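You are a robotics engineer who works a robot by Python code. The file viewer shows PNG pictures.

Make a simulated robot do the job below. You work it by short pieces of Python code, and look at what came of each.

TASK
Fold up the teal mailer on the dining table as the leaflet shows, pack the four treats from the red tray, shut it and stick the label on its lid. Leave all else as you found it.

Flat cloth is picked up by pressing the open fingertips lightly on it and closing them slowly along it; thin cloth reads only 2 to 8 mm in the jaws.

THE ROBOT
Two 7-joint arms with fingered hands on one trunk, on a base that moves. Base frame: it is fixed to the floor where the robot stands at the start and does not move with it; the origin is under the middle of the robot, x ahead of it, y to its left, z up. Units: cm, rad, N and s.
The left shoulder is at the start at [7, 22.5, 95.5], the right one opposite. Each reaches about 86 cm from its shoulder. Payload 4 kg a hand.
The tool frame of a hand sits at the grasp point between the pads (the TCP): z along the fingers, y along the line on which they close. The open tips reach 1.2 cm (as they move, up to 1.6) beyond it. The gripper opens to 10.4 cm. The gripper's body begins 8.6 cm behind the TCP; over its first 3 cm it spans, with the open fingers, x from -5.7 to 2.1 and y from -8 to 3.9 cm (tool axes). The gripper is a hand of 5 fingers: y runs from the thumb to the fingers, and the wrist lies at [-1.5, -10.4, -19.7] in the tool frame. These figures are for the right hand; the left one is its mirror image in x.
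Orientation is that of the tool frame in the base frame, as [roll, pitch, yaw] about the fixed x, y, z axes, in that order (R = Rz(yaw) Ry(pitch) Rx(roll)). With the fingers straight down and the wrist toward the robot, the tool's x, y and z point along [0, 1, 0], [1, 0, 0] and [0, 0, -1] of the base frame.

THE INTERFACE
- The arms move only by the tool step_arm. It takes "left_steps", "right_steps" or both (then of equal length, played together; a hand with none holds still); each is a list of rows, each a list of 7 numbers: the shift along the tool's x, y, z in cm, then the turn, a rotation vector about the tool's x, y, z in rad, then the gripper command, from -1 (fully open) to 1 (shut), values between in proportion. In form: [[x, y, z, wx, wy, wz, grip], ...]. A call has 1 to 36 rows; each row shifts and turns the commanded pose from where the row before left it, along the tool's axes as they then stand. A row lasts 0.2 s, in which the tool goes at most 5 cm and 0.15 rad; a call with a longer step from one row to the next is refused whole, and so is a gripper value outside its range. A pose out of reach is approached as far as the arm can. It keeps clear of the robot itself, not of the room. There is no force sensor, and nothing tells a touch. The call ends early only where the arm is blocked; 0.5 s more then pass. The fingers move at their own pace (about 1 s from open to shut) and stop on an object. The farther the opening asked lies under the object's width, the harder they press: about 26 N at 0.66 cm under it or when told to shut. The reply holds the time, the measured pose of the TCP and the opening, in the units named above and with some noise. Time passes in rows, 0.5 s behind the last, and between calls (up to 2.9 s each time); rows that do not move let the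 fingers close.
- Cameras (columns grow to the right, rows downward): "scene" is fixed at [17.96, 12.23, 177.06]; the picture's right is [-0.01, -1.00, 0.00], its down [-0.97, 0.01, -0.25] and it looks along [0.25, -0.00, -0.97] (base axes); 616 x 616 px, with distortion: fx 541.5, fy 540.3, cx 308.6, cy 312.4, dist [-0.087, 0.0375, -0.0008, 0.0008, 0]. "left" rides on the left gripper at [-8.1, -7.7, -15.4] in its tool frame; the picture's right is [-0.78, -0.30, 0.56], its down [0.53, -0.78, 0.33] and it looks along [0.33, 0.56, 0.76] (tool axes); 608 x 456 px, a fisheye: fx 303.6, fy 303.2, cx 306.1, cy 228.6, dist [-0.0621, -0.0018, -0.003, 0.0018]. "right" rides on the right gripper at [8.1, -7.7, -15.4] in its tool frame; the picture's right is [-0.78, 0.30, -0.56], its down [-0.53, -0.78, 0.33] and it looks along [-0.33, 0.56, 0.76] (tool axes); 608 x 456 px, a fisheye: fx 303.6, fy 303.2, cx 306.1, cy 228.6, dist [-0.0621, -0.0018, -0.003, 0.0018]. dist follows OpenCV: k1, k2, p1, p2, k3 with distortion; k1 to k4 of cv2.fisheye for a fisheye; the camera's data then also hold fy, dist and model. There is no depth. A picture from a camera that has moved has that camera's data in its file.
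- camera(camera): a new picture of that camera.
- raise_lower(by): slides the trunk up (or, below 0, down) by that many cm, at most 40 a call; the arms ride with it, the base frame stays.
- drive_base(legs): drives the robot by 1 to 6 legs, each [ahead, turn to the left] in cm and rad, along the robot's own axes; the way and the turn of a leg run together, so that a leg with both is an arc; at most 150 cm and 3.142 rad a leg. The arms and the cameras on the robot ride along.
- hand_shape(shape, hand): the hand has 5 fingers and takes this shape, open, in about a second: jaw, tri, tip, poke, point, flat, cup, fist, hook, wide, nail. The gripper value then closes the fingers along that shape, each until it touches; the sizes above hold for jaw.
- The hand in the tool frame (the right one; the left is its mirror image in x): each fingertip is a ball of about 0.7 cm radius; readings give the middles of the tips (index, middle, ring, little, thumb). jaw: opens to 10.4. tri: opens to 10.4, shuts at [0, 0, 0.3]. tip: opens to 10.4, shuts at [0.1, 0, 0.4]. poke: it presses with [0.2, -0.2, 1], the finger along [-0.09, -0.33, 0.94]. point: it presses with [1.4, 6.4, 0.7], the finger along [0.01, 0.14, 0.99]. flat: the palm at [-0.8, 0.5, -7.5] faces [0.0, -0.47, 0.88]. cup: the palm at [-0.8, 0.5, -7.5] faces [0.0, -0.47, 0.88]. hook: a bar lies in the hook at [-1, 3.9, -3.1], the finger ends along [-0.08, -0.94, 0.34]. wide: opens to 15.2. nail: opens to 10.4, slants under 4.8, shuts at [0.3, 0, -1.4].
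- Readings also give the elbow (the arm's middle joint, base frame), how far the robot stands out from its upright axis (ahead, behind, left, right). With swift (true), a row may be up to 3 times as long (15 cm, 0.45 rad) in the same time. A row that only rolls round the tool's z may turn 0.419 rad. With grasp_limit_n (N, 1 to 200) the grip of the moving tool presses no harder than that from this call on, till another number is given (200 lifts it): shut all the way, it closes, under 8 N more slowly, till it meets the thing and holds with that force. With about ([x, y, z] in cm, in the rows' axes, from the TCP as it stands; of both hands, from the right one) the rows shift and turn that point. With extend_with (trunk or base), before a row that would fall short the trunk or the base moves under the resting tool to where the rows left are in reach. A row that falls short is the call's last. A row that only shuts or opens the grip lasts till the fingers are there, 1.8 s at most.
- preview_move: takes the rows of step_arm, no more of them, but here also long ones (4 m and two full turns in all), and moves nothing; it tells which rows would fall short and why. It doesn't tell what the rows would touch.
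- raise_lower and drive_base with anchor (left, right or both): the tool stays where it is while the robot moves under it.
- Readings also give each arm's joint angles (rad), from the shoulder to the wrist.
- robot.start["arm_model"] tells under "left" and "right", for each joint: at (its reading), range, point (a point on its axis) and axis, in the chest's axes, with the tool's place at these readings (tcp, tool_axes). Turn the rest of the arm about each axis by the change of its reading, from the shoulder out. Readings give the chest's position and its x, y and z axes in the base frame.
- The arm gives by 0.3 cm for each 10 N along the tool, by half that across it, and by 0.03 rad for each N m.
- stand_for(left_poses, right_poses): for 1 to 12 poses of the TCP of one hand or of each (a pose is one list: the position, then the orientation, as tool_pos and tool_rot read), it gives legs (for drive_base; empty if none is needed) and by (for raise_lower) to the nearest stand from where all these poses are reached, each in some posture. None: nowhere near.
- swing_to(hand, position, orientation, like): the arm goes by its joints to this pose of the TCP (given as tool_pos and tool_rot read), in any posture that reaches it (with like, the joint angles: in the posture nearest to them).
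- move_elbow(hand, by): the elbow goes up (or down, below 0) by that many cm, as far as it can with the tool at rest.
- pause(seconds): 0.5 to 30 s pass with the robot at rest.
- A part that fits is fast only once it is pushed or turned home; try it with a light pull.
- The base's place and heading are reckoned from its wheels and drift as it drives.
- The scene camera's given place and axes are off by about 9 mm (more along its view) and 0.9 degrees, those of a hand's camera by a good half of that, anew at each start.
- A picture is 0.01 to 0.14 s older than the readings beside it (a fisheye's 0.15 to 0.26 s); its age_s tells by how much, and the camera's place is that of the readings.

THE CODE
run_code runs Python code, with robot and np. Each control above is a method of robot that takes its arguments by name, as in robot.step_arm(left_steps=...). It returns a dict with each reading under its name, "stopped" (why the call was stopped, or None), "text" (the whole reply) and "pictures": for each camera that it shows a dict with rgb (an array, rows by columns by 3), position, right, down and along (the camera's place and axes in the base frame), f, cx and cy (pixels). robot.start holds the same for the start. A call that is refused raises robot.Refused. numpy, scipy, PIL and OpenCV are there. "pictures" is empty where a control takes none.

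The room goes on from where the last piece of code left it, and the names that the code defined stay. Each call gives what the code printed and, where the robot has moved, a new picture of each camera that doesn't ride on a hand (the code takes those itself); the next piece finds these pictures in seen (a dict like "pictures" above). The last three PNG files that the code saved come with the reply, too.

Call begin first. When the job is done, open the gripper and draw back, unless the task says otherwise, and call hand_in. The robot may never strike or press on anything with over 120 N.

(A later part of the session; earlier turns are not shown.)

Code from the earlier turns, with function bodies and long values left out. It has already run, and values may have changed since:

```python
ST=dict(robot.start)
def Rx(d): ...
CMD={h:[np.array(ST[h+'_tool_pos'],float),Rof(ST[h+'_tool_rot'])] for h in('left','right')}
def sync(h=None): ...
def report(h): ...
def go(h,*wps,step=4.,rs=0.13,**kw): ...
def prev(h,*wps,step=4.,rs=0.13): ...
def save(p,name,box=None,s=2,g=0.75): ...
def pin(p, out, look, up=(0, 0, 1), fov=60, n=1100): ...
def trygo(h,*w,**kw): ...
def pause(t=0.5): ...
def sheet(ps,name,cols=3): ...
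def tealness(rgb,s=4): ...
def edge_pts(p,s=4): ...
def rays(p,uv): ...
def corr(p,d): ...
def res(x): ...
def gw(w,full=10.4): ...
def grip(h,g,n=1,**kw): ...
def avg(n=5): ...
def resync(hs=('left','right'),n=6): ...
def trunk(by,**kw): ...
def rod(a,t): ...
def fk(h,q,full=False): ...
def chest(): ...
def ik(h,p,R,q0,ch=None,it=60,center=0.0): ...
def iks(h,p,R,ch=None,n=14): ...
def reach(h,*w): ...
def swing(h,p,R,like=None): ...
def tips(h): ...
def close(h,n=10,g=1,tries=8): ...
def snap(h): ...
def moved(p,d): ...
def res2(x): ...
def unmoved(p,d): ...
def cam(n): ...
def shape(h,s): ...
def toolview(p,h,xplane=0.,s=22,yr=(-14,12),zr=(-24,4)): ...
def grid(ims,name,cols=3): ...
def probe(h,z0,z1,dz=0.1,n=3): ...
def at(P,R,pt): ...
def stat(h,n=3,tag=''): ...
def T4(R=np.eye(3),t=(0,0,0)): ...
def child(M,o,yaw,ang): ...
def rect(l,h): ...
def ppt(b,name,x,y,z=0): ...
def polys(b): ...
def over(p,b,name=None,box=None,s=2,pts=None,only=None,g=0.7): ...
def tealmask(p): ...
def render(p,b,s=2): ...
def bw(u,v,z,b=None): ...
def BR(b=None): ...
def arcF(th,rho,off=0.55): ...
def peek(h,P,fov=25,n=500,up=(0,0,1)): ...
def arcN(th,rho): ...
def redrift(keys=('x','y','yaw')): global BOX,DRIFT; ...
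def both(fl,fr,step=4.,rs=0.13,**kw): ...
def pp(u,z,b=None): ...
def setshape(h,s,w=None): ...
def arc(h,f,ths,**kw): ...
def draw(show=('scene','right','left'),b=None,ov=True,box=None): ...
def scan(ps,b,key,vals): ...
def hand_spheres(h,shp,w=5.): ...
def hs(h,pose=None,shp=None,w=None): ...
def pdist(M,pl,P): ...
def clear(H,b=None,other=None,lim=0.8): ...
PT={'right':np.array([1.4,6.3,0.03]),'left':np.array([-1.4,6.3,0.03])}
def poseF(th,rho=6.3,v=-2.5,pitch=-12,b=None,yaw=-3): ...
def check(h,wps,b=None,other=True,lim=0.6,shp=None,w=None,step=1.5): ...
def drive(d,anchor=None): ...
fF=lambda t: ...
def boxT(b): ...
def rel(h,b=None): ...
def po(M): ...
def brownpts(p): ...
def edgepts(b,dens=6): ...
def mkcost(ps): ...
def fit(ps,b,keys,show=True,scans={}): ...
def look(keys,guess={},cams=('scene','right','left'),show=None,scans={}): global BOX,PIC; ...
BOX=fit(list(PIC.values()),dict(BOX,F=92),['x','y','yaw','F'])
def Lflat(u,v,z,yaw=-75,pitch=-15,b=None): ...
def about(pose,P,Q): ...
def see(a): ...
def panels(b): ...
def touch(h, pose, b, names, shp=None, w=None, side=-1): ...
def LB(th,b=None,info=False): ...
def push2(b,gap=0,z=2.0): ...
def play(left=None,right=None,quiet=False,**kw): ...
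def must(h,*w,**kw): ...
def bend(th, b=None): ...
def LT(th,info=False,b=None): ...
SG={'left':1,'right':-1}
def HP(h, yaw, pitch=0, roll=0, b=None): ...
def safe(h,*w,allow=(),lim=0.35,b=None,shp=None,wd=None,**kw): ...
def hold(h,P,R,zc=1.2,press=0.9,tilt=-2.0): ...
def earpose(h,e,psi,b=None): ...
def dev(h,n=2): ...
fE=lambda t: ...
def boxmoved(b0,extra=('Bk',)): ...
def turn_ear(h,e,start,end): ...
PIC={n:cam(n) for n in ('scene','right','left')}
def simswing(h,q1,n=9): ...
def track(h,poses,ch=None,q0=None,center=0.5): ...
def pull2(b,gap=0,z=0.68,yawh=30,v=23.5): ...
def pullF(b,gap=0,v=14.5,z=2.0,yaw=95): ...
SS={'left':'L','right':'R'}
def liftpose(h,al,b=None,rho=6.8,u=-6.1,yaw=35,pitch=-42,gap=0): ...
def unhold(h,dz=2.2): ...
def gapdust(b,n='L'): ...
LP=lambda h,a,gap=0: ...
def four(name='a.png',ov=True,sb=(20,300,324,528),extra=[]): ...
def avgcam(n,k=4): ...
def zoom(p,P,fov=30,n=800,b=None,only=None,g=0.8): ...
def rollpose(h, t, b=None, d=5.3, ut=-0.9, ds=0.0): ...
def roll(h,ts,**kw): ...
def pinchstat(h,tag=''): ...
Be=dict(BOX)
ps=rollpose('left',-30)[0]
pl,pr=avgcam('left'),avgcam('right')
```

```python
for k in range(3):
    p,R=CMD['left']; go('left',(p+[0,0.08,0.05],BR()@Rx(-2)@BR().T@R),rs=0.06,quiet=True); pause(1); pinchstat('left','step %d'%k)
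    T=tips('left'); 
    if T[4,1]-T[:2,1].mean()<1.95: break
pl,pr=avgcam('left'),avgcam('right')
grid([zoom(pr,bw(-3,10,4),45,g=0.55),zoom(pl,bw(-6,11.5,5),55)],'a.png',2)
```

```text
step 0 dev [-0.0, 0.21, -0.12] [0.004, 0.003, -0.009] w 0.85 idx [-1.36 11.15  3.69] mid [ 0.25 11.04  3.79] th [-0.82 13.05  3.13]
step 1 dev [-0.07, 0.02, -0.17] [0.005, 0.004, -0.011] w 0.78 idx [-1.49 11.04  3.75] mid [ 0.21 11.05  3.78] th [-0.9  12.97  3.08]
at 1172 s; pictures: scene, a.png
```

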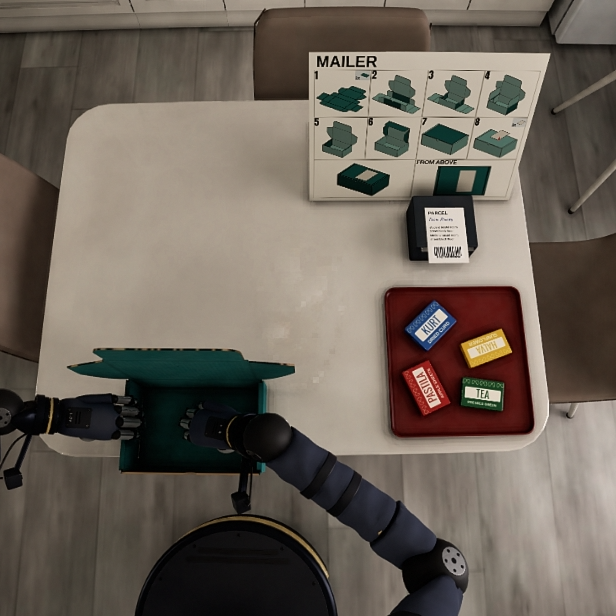

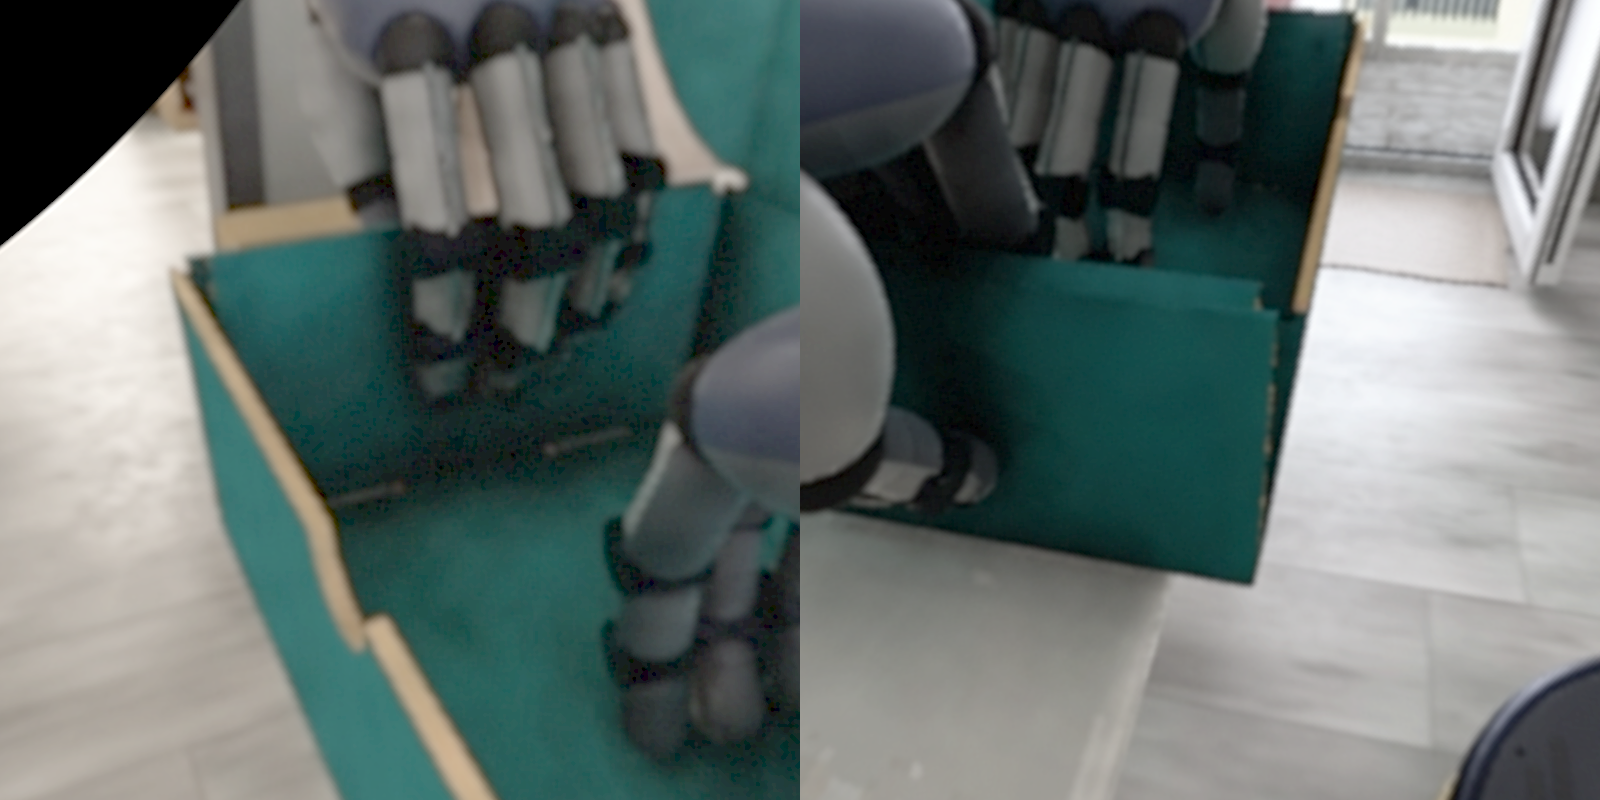

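```python
p,R=CMD['left']; go('left',(p+[0,0,-0.2],None),step=0.15,quiet=True); pinchstat('left','down')
p,R=CMD['left']; go('left',(p+[0,0,-0.25],BR()@Rx(18)@BR().T@R),rs=0.04,quiet=True); pinchstat('left','rolled back')
grip('left',gw(2.0),n=2,quiet=True); pause(0.5); grip('left',gw(4.0),n=2,quiet=True); pause(1); pinchstat('left','open')
BOX.update(sL=90,iL=180)
p,R=CMD['left']
safe('left',(p+[0,0,8],None),(bw(-6,20,16),HP('left',80,-15)),quiet=True); pause(0.5)
look(['x','y','yaw','F','Bk'])
pl,pr=avgcam('left'),avgcam('right',6)
grid([zoom(pr,bw(0,11,2),40,g=0.5),zoom(pl,bw(0,-5,3),50,g=0.55),zoom(pl,bw(0,11.5,5),55),over(avgcam('scene'),None,None,(70,330,230,490),5)],'a.png',2)
```

```text
down dev [-0.07, 0.01, 0.02] [0.004, 0.003, -0.014] w 0.74 idx [-1.49 11.03  3.74] mid [ 0.21 11.04  3.78] th [-0.9  12.96  3.07]
rolled back dev [0.03, -0.02, 0.19] [-0.002, -0.005, -0.006] w 0.68 idx [-1.38 11.03  3.37] mid [ 0.33 11.1   3.5 ] th [-0.88 12.98  3.38]
open dev [-0.01, -0.06, -0.01] [-0.002, -0.004, 0.003] w 4.08 idx [-1.46  9.24  3.18] mid [0.16 9.14 3.06] th [-0.88 14.69  2.95]
{'x': 22.65, 'y': 31.17, 'yaw': 0.66, 'F': 86.13, 'Bk': 85.46} 5189
at 1184 s; pictures: scene, a.png
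```

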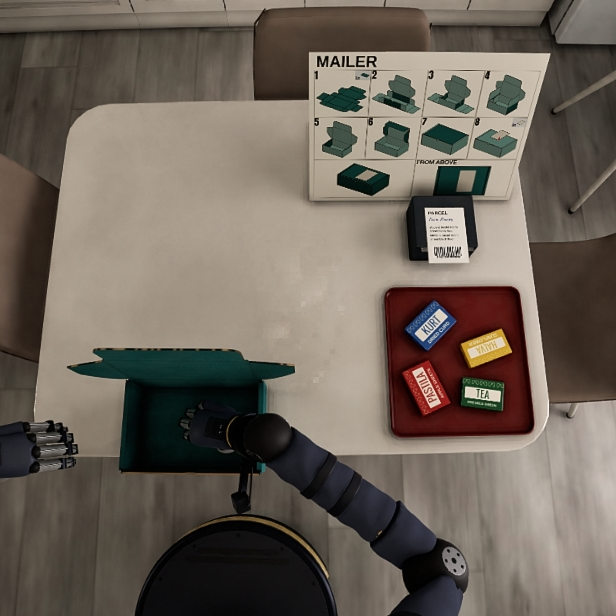

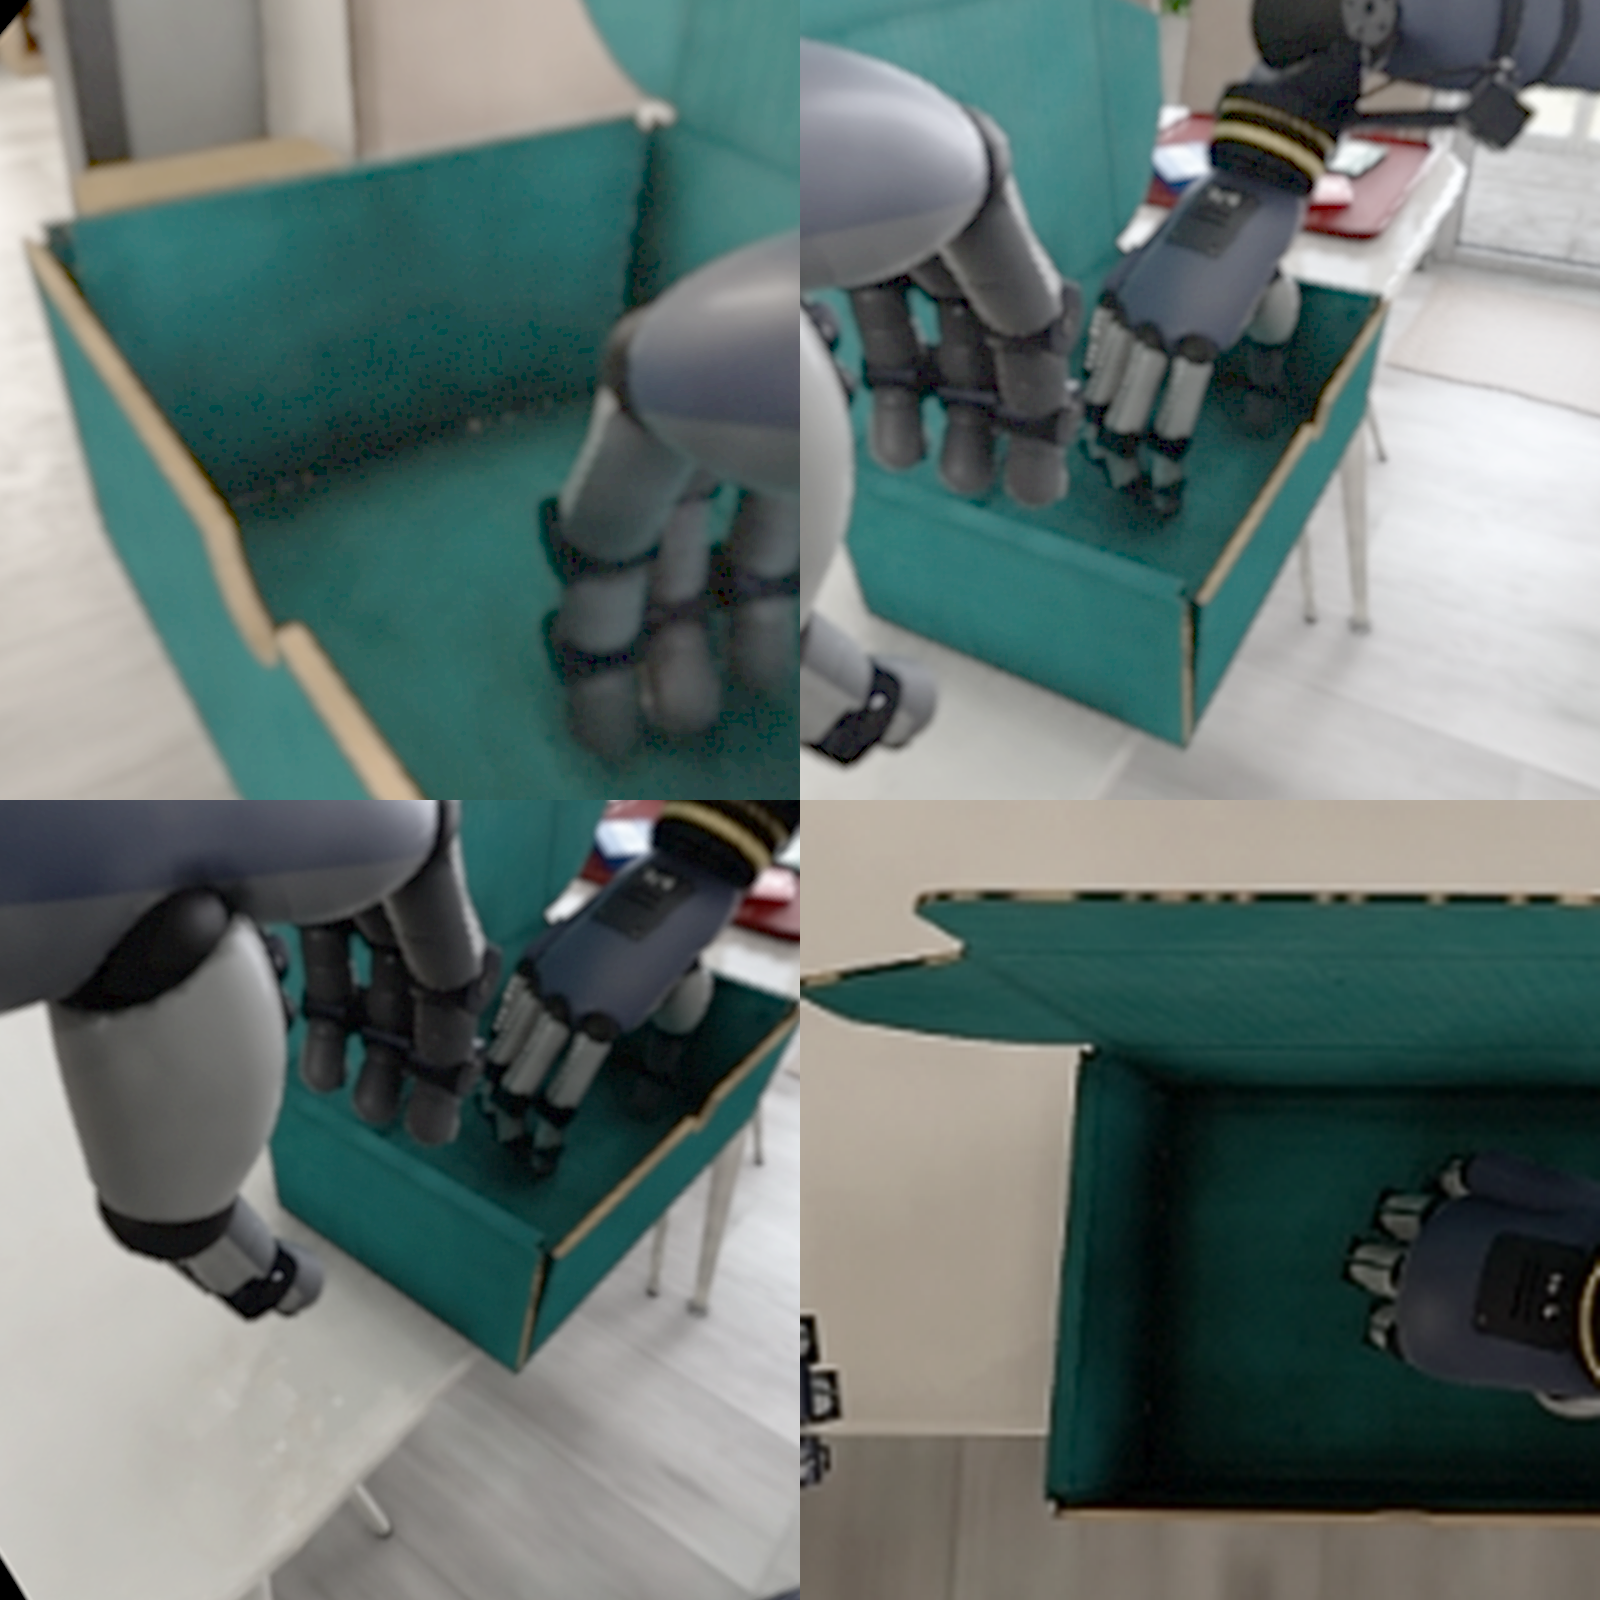

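```python
BOX.update(eFL=90,eFR=90,eBL=90,eBR=90)
def flappose(h,phi,b=None,x=4.0,y=3.9,dBk=0,dlid=0,gap=0):
    b=dict(b or Be); k='d'+SS[h]; b[k]=phi; b['Bk']+=dBk; b['lid']+=dlid; s=SG[h]
    R=HP(h,np.interp(phi,[-10,0,45,95],[106,104,85,72]),-48,0,b)
    ps,who=touch(h,(at(ppt(b,k,x,-s*y,-0.8),R,PT[h]),R),b,[k],'point')
    return (ps[0]-gap*panels(b)[k][0][:3,2],ps[1]),b,who
Be=dict(BOX); Hr=hs('right')
def FP(h,phi): return flappose(h,phi,dBk=np.interp(phi,[5,30,70,95],[0,5,5,4]),dlid=np.interp(phi,[5,30,60,95],[0,8,8,4]))
for phi in (-12,5,20,40,60,80,95):
    ps,b,who=FP('left',phi); print(phi,ps[0],who,clear(hs('left',ps,'point'),b,Hr,0.5),clear(Hr,b,None,1.0))
c0,C0=chest()
for dx in (0,6,12):
  for dz in (0,-6):
    ch=(c0+[dx,0,dz],C0)
    r=track('right',[CMD['right']],ch); s='dx %d dz %d hold e%.2f m%.2f |'%(dx,dz,max(x[1] for x in r),min(x[2] for x in r))
    r=track('left',[FP('left',t)[0] for t in (95,60,30,0,-15)],ch)
    print(s+' flap e%.2f m%.2f q4 %s q6 %s'%(max(x[1] for x in r),min(x[2] for x in r),np.round([x[0][3] for x in r],1),np.round([x[0][5] for x in r],1)),r[-1][3])
ps=FP('left',-15)[0]; print('wrist',ps[0]+ps[1]@[1.5,-10.4,-19.7])
```

```text
-12 [34.99 49.71 82.14] ('dL', np.str_('index'), [4.0, -3.9]) {'dL:index': 0.0} {'base:thumb': -0.6, 'base:little': 0.7, 'base:mid': -0.6, 'base:ring': -0.5, 'base:index': -0.6, 'table:thumb': -0.7}
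5 [33.55 50.16 82.19] ('dL', np.str_('index'), [4.0, -3.9]) {'dL:index': -0.0} {'base:thumb': -0.6, 'base:little': 0.7, 'base:mid': -0.6, 'base:ring': -0.5, 'base:index': -0.6, 'table:thumb': -0.7}
20 [31.11 50.32 82.16] ('dL', np.str_('index'), [4.0, -3.9]) {'dL:index': 0.0} {'base:thumb': -0.6, 'base:little': 0.7, 'base:mid': -0.6, 'base:ring': -0.5, 'base:index': -0.6, 'table:thumb': -0.7}
40 [28.56 50.04 81.81] ('dL', np.str_('index'), [4.0, -3.9]) {'dL:index': 0.0} {'base:thumb': -0.6, 'base:little': 0.7, 'base:mid': -0.6, 'base:ring': -0.5, 'base:index': -0.6, 'table:thumb': -0.7}
60 [27.04 49.22 81.61] ('dL', np.str_('index'), [4.0, -3.9]) {'dL:index': -0.0} {'base:thumb': -0.6, 'base:little': 0.7, 'base:mid': -0.6, 'base:ring': -0.5, 'base:index': -0.6, 'table:thumb': -0.7}
80 [26.15 48.05 81.69] ('dL', np.str_('index'), [4.0, -3.9]) {'dL:index': -0.0} {'base:thumb': -0.6, 'base:little': 0.7, 'base:mid': -0.6, 'base:ring': -0.5, 'base:index': -0.6, 'table:thumb': -0.7}
95 [25.84 47.02 81.83] ('dL', np.str_('index'), [4.0, -3.9]) {'dL:index': -0.0} {'base:thumb': -0.6, 'base:little': 0.7, 'base:mid': -0.6, 'base:ring': -0.5, 'base:index': -0.6, 'table:thumb': -0.7}
dx 0 dz 0 hold e0.00 m0.82 | flap e6.34 m0.00 q4 [1.4 1.2 0.8 0.  0. ] q6 [-1.3 -1.5 -1.7 -2.  -2. ] [ 10.92  60.64 104.  ]
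dx 0 dz -6 hold e0.00 m0.72 | flap e4.82 m0.04 q4 [1.6 1.3 1.  0.4 0.4] q6 [-1.3 -1.5 -1.7 -2.  -2. ] [ 8.8  63.22 95.28]
dx 6 dz 0 hold e0.00 m0.61 | flap e0.71 m0.00 q4 [1.6 1.4 1.1 0.5 0.2] q6 [-1.3 -1.5 -1.6 -1.9 -2. ] [ 15.05  61.6  100.58]
dx 6 dz -6 hold e0.00 m0.51 | flap e0.00 m0.09 q4 [1.8 1.6 1.3 0.8 0.6] q6 [-1.3 -1.4 -1.6 -1.9 -1.9] [12.01 65.87 92.73]
dx 12 dz 0 hold e0.00 m0.43 | flap e0.00 m0.18 q4 [1.8 1.6 1.4 1.  0.9] q6 [-1.3 -1.4 -1.6 -1.8 -1.8] [12.01 68.56 94.04]
dx 12 dz -6 hold e0.00 m0.31 | flap e0.00 m0.22 q4 [2.  1.8 1.6 1.2 1.1] q6 [-1.3 -1.4 -1.6 -1.8 -1.8] [11.32 70.28 88.87]
wrist [42.34 70.06 87.58]
at 1184 s; pictures: none, as the robot has not moved
```

```python
p,R=CMD['left']; safe('left',(bw(-6,30,14),HP('left',85,-30)),quiet=True)
setshape('left','point')
unhold('right'); drive(12,anchor='right')
grip('right',-1,n=2,quiet=True); pause(0.5)
look(['x','y','yaw'])
hold('right',bw(-1.8,-1.5,0),HP('right',78))
look(['x','y','yaw','Bk','lid','dL']); Be=dict(BOX)
ps=FP('left',-12)[0]
w=[(ps[0]+[-3,11,3],HP('left',95,-42)),(ps[0]+[0.7,7,0.5],ps[1]),(ps[0]+[0.5,0,0],ps[1])]
print(check('left',w),reach('left',*w,*[FP('left',t)[0] for t in (0,30,60,95)]))
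four(sb=(20,300,324,528)); q=pin(PIC['right'],'b.png',[60,90,80],fov=60,n=800)
```

```text
left point 0.0 [[-1.37, 6.57, -0.08], [0.96, -0.75, -5.27], [2.49, -1.16, -5.69], [3.64, -1.05, -6.12], [-1.87, 3.33, -2.73]] None
left 0.0 [[-1.35, 6.26, -0.1], [0.98, -0.68, -5.64], [2.42, -0.98, -6.19], [3.66, -0.92, -6.68], [-1.83, 3.12, -2.72]]
drive None [-13.24, 29.11, -0.003]
left bias [11.99 -0.17  0.12]
right bias [ 0.02 -0.23 -0.14]
{'x': 22.56, 'y': 31.17, 'yaw': 0.49} 4985
hold right d [0.04 0.15 0.83] e [-0.004, -0.006, -0.0]
{'x': 22.7, 'y': 31.26, 'yaw': 0.78, 'Bk': 85.65, 'lid': 2.07, 'dL': 5.74} 4667
{} (True, 'every row is in reach')
at 1200 s; pictures: scene, a.png, b.png
```

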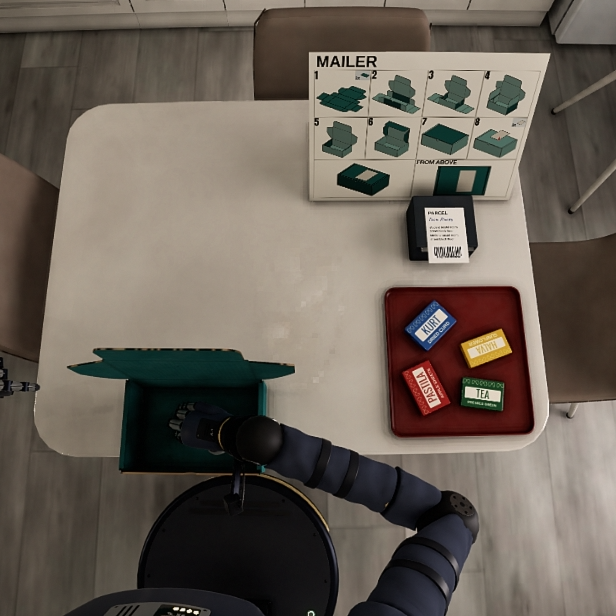

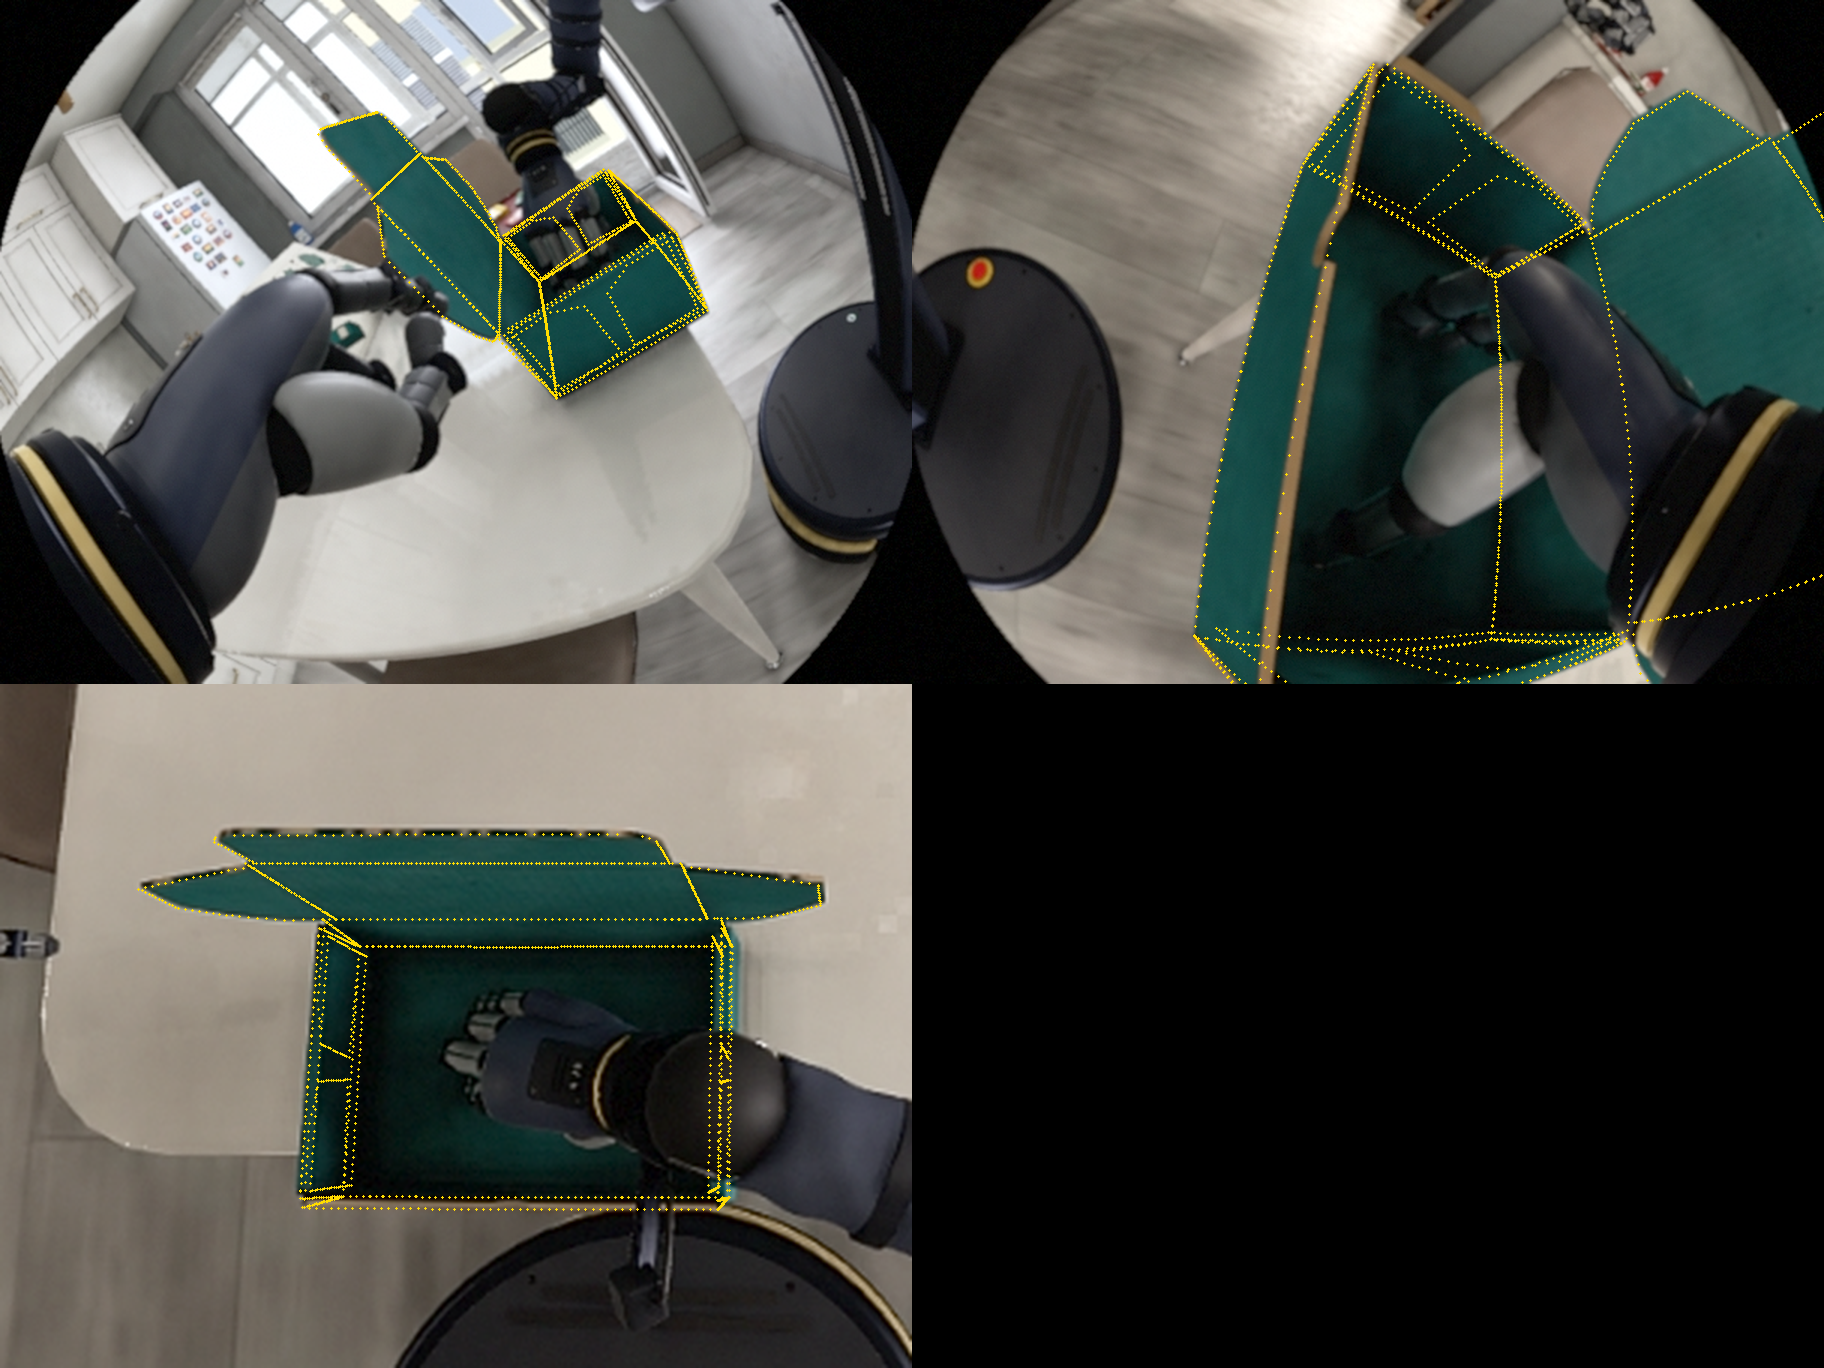

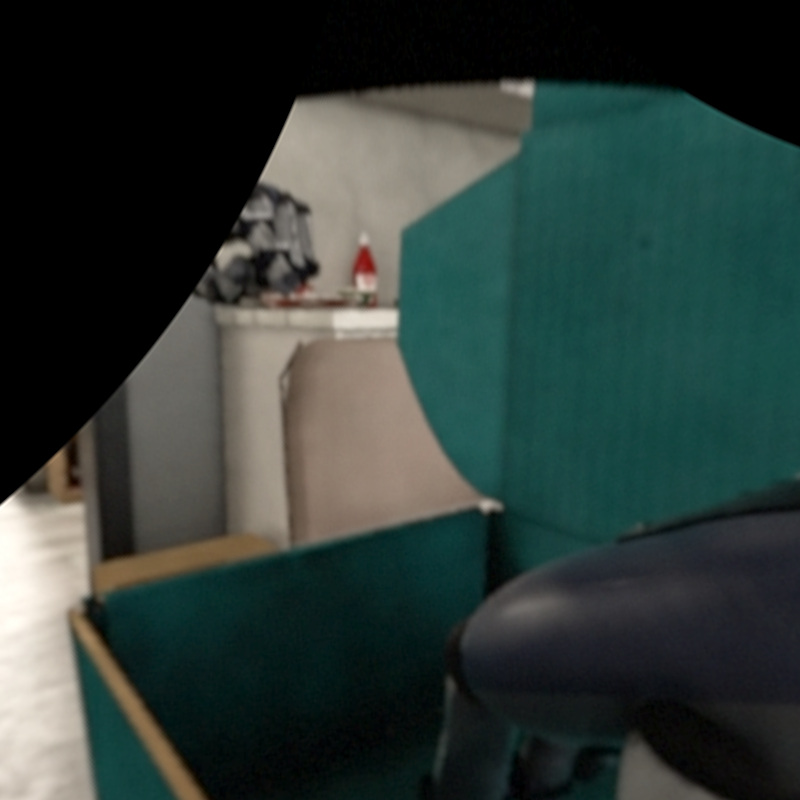

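```python
safe('left',*w); go('left',ps,quiet=True)
arc('left',lambda a:FP('left',a)[0],np.arange(-8,41,3.),quiet=True); print(dev('left'))
look(['x','y','yaw','Bk','lid','dL'],{'dL':40,'Bk':90,'lid':8},scans={'lid':np.arange(0,25,2.),'dL':np.arange(0,70,4.)}); four(sb=(20,300,324,528))
```

```text
STOPPED/SHORT stopped in row 6 (left hand): the arm was blocked; the commanded pose is now the measured one ["left joints allow a turn about the tool's z of: [0.349, -4.887]", 'trunk travel left (down, up): [-64.9, 29.1]', 'stopped in row 6 (left hand): the arm was blocked; the commanded pose is now the measured one']
left pos [33.69 59.51 85.15] err [-1.77  9.69  3.  ] rerr [0.042, -0.023, 0.089] w 0.0 q [ 0.59  0.7  -0.28  0.93  2.13 -1.94 -1.71] elb [ 8.98 72.6  95.32]
Traceback (most recent call last):
  File "code82", line 5, in safe
    return must(h,*w,**kw)
  File "code71", line 22, in must
    return go(h,*w,**kw)
  File "code3", line 53, in go
    def go(h,*wps,step=4.,rs=0.13,**kw): return play(**{h:path(h,wps,step,rs)},**kw)
                                                ~~~~^^^^^^^^^^^^^^^^^^^^^^^^^^^^^^^^
  File "code71", line 15, in play
    raise RuntimeError('move did not finish')
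RuntimeError: move did not finish
at 1202 s; pictures: scene
```

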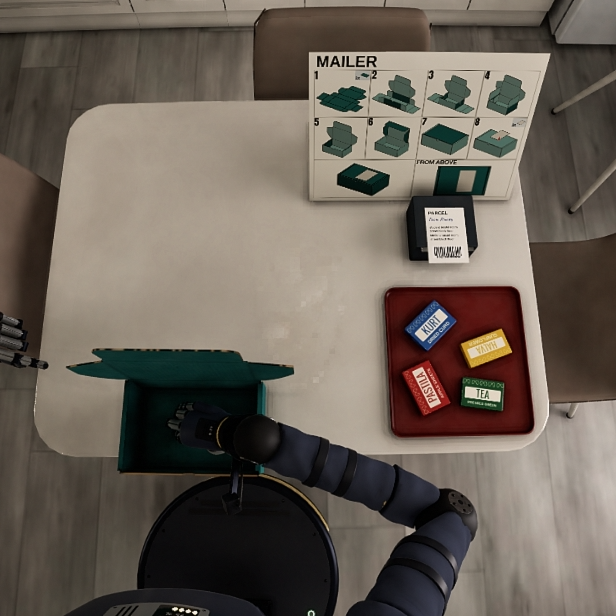

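```python
print(ST['text'])
report('right')
PIC={n:cam(n) for n in ('scene','right','left')}
c,C=chest(); p,T,P,A=fk('left',np.array(ST['left_joint angles']),True); J=P@C.T+c; print(J)
print('cam',PIC['left']['position'])
four(sb=(0,250,304,478))
pin(PIC['right'],'b.png',[45,80,88],fov=50,n=900)
over(PIC['scene'],None,'c.png',s=1.6)
```

```text
time_s: 1201.7
left_tool_pos: [33.69, 59.51, 85.15]
left_tool_rot: [2.35, -0.013, -0.177]
left_gripper_width: 0.0
left_shape: point
left_fingertips: [[-1.35, 6.26, -0.1], [1.03, -0.69, -5.8], [2.38, -1.01, -6.28], [3.66, -0.92, -6.68], [-1.83, 3.12, -2.72]]
left_joint angles: [0.588, 0.698, -0.281, 0.934, 2.135, -1.944, -1.712]
left_elbow: [8.98, 72.6, 95.32]
right_tool_pos: [20.9, 29.76, 75.99]
right_tool_rot: [3.115, 0.006, 2.947]
right_gripper_width: 9.38
right_shape: jaw
right_fingertips: [[0.53, 5.53, 0.3], [-1.08, 5.91, 0.33], [-2.76, 5.88, 0.08], [-4.32, 5.68, -1.94], [0.36, -5.85, 0.01]]
right_joint angles: [0.529, 0.572, -1.114, 2.094, 0.836, -1.1, -0.166]
right_elbow: [8.63, -10.02, 91.35]
left joints allow a turn about the tool's z of: [0.349, -4.887]
trunk travel left (down, up): [-64.9, 29.1]
robot x, y, heading: [-13.26, 29.11, 0.0]
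stands out: [57.2, 27.0, 55.9, 46.3]
chest position: [-13.84, 29.0, 115.4]
chest axes: [[1.0, 0.0005, 0.0012], [-0.0005, 1.0, 0.0], [-0.0012, 0.0, 1.0]]
stopped in row 6 (left hand): the arm was blocked; the commanded pose is now the measured one
right pos [20.9  29.76 75.99] err [0.13 0.11 0.64] rerr [-0.009, -0.004, 0.006] w 9.38 q [ 0.53  0.57 -1.11  2.09  0.84 -1.1  -0.17] elb [  8.63 -10.02  91.35]
[[ -6.86  44.48 115.42]
 [ -6.86  51.48 115.42]
 [ -2.65  57.85 109.12]
 [  8.97  72.29  95.18]
 [ 18.27  75.67  93.02]
 [ 38.82  80.14  91.58]
 [ 37.88  74.77  90.86]]
cam [28.19 76.56 90.52]
at 1204 s; pictures: a.png, b.png, c.png
```

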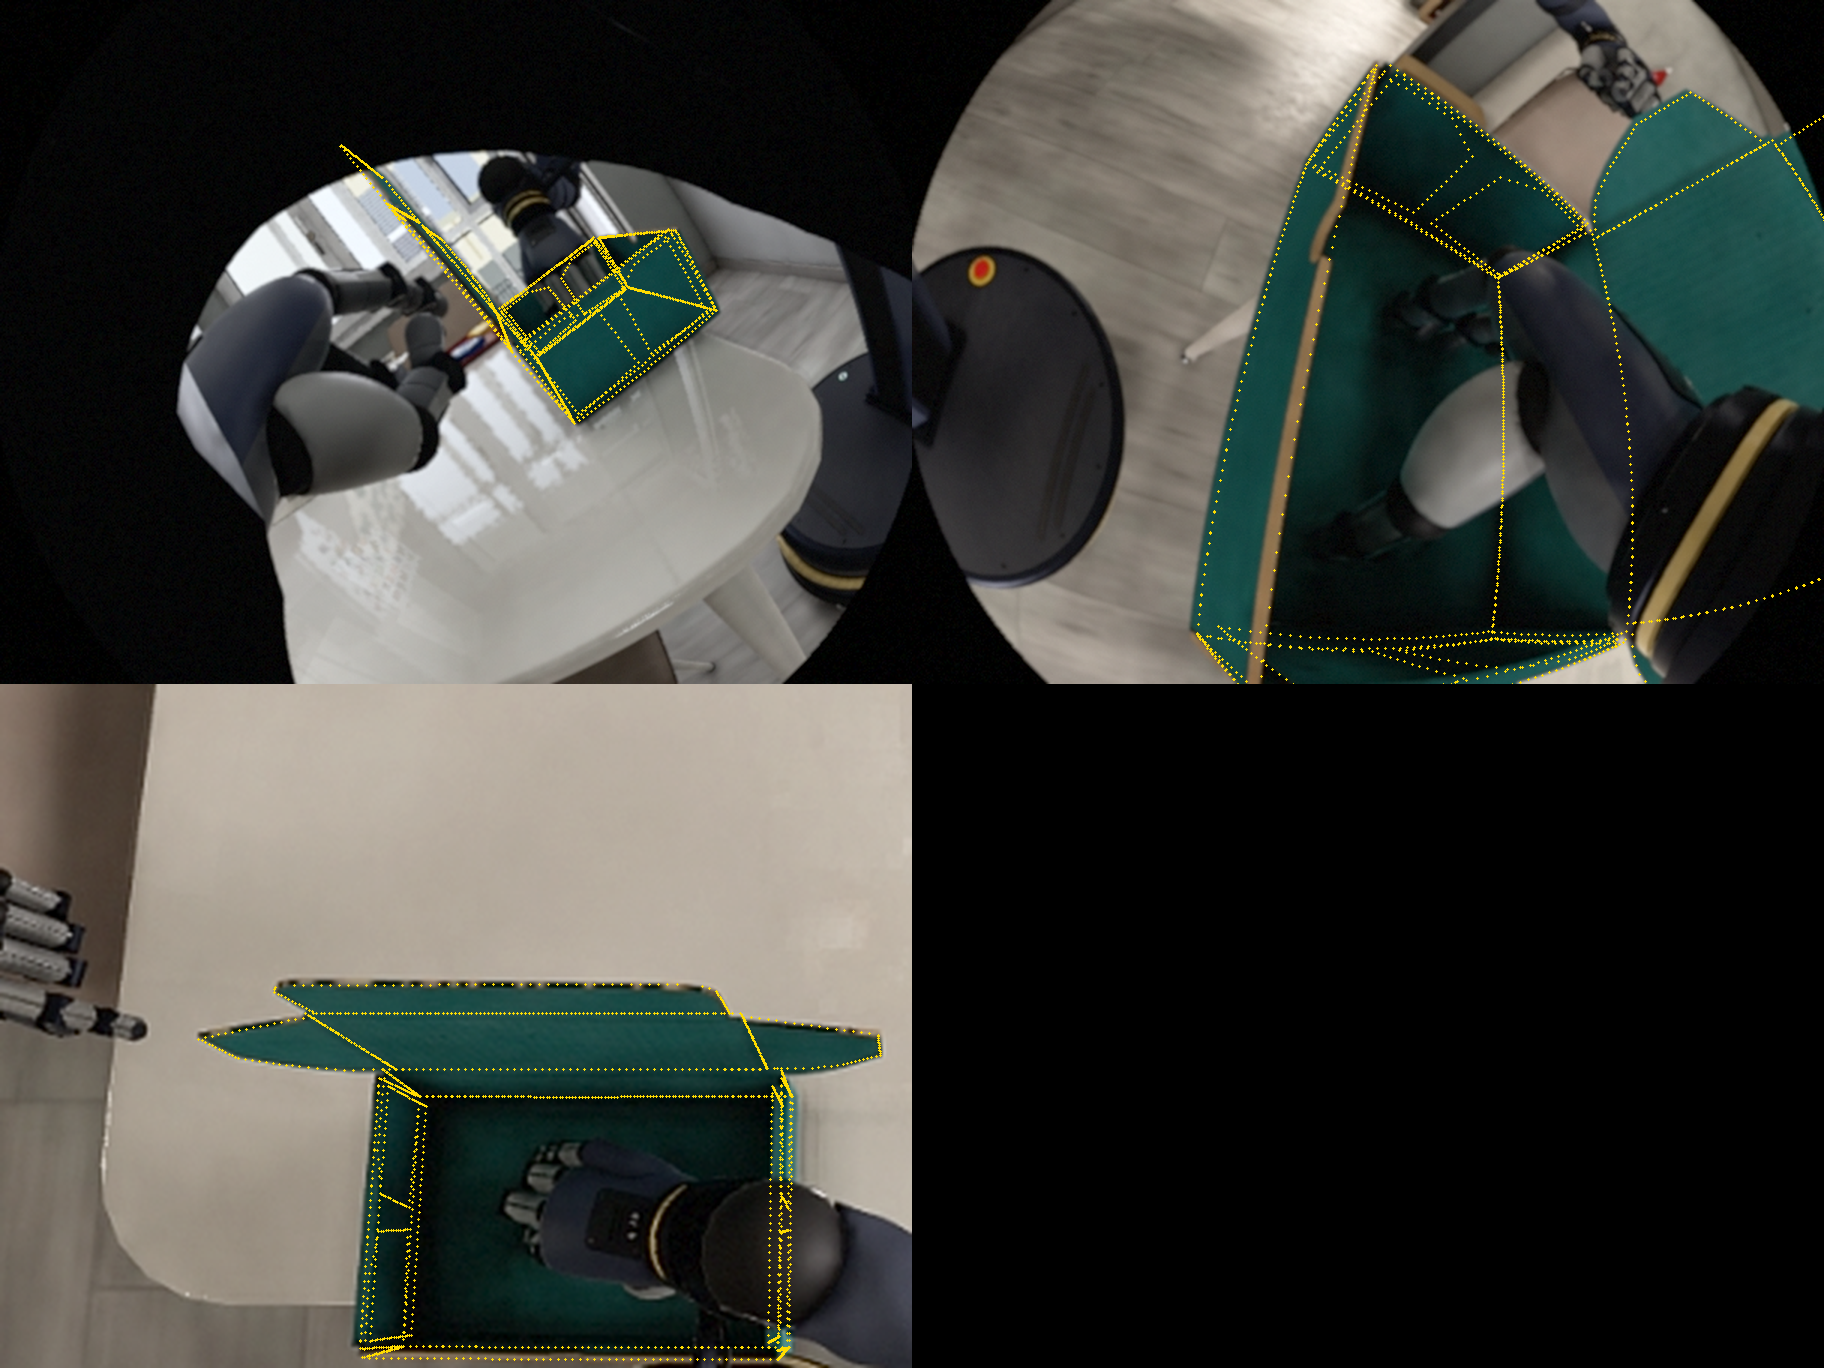

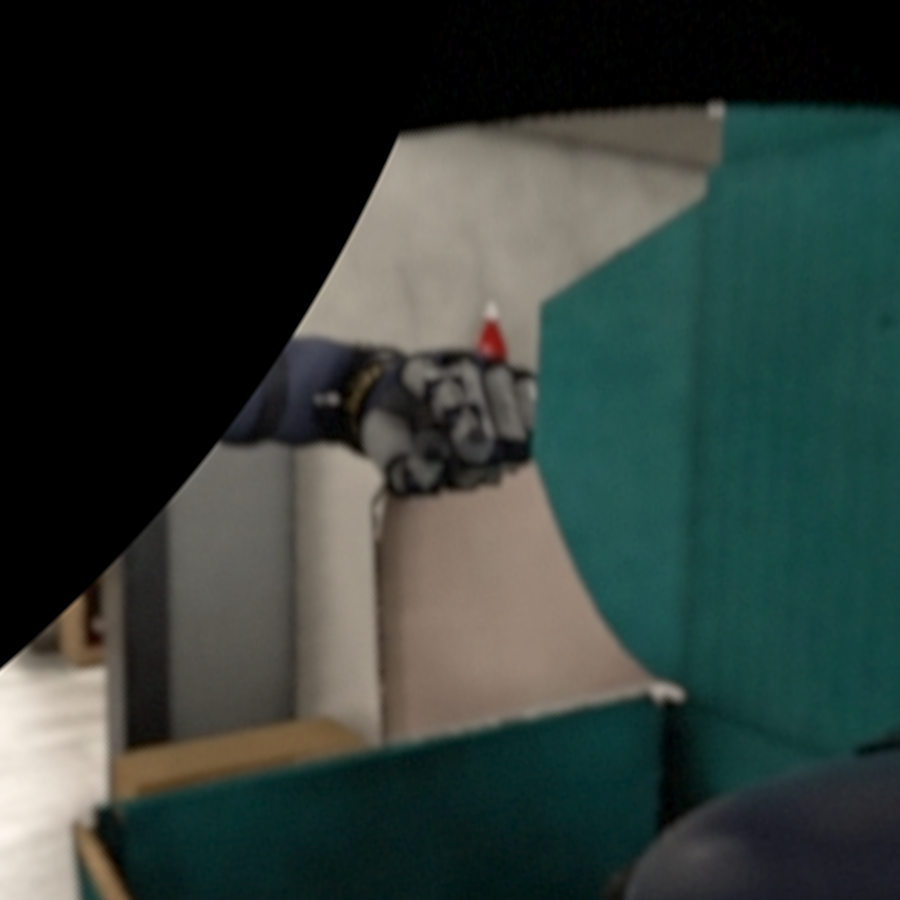

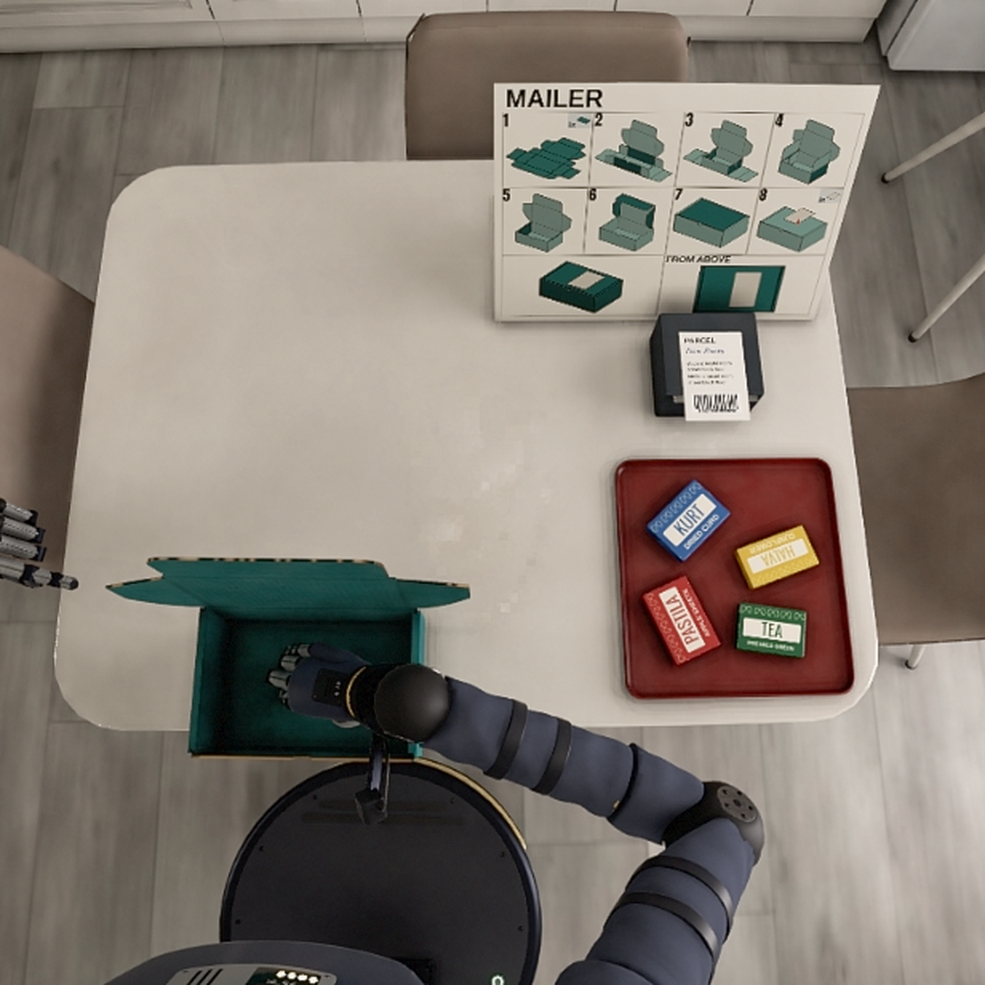

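```python
def camgap(h,q):
    p,T,P,A=fk(h,np.array(q,float),True); cpos=p+T@np.array([8.3*(1 if h=='right' else -1),-8,-15.8]); a,b=P[3],P[5]
    t=np.clip((cpos-a)@(b-a)/((b-a)@(b-a)),0,1); return float(np.linalg.norm(cpos-a-t*(b-a)))
print('now',camgap('left',ST['left_joint angles']),'roll start',camgap('left',[0.36,0.65,-0.17,1.14,2.21,-1.69,-1.66]),camgap('right',[0.41,0.68,-0.38,1.18,2.31,-1.56,-1.69]))
go('left',(bw(6,30,14),HP('left',85,-30)),step=1.5,rs=0.05)
print(camgap('left',ST['left_joint angles']))
look(['x','y','yaw','Bk','F']); four(sb=(20,300,324,528)); report('right')
```

```text
now 2.407795545141498 roll start 3.531589893074105 4.752092470408173
left pos [28.09 61.36 89.21] err [-0.2   0.02  0.16] rerr [-0.004, -0.001, -0.002] w 0.0 q [ 0.09  1.01  0.01  1.61  2.17 -1.5  -1.41] elb [-3.48 79.25 98.06]
5.011976726434668
{'x': 22.53, 'y': 31.49, 'yaw': 0.39, 'Bk': 85.26, 'F': 86.07} 4767
right pos [20.91 29.86 76.17] err [0.14 0.21 0.82] rerr [-0.008, -0.003, 0.006] w 9.49 q [ 0.53  0.57 -1.11  2.09  0.84 -1.1  -0.17] elb [  8.96 -10.01  91.05]
at 1209 s; pictures: scene, a.png
```

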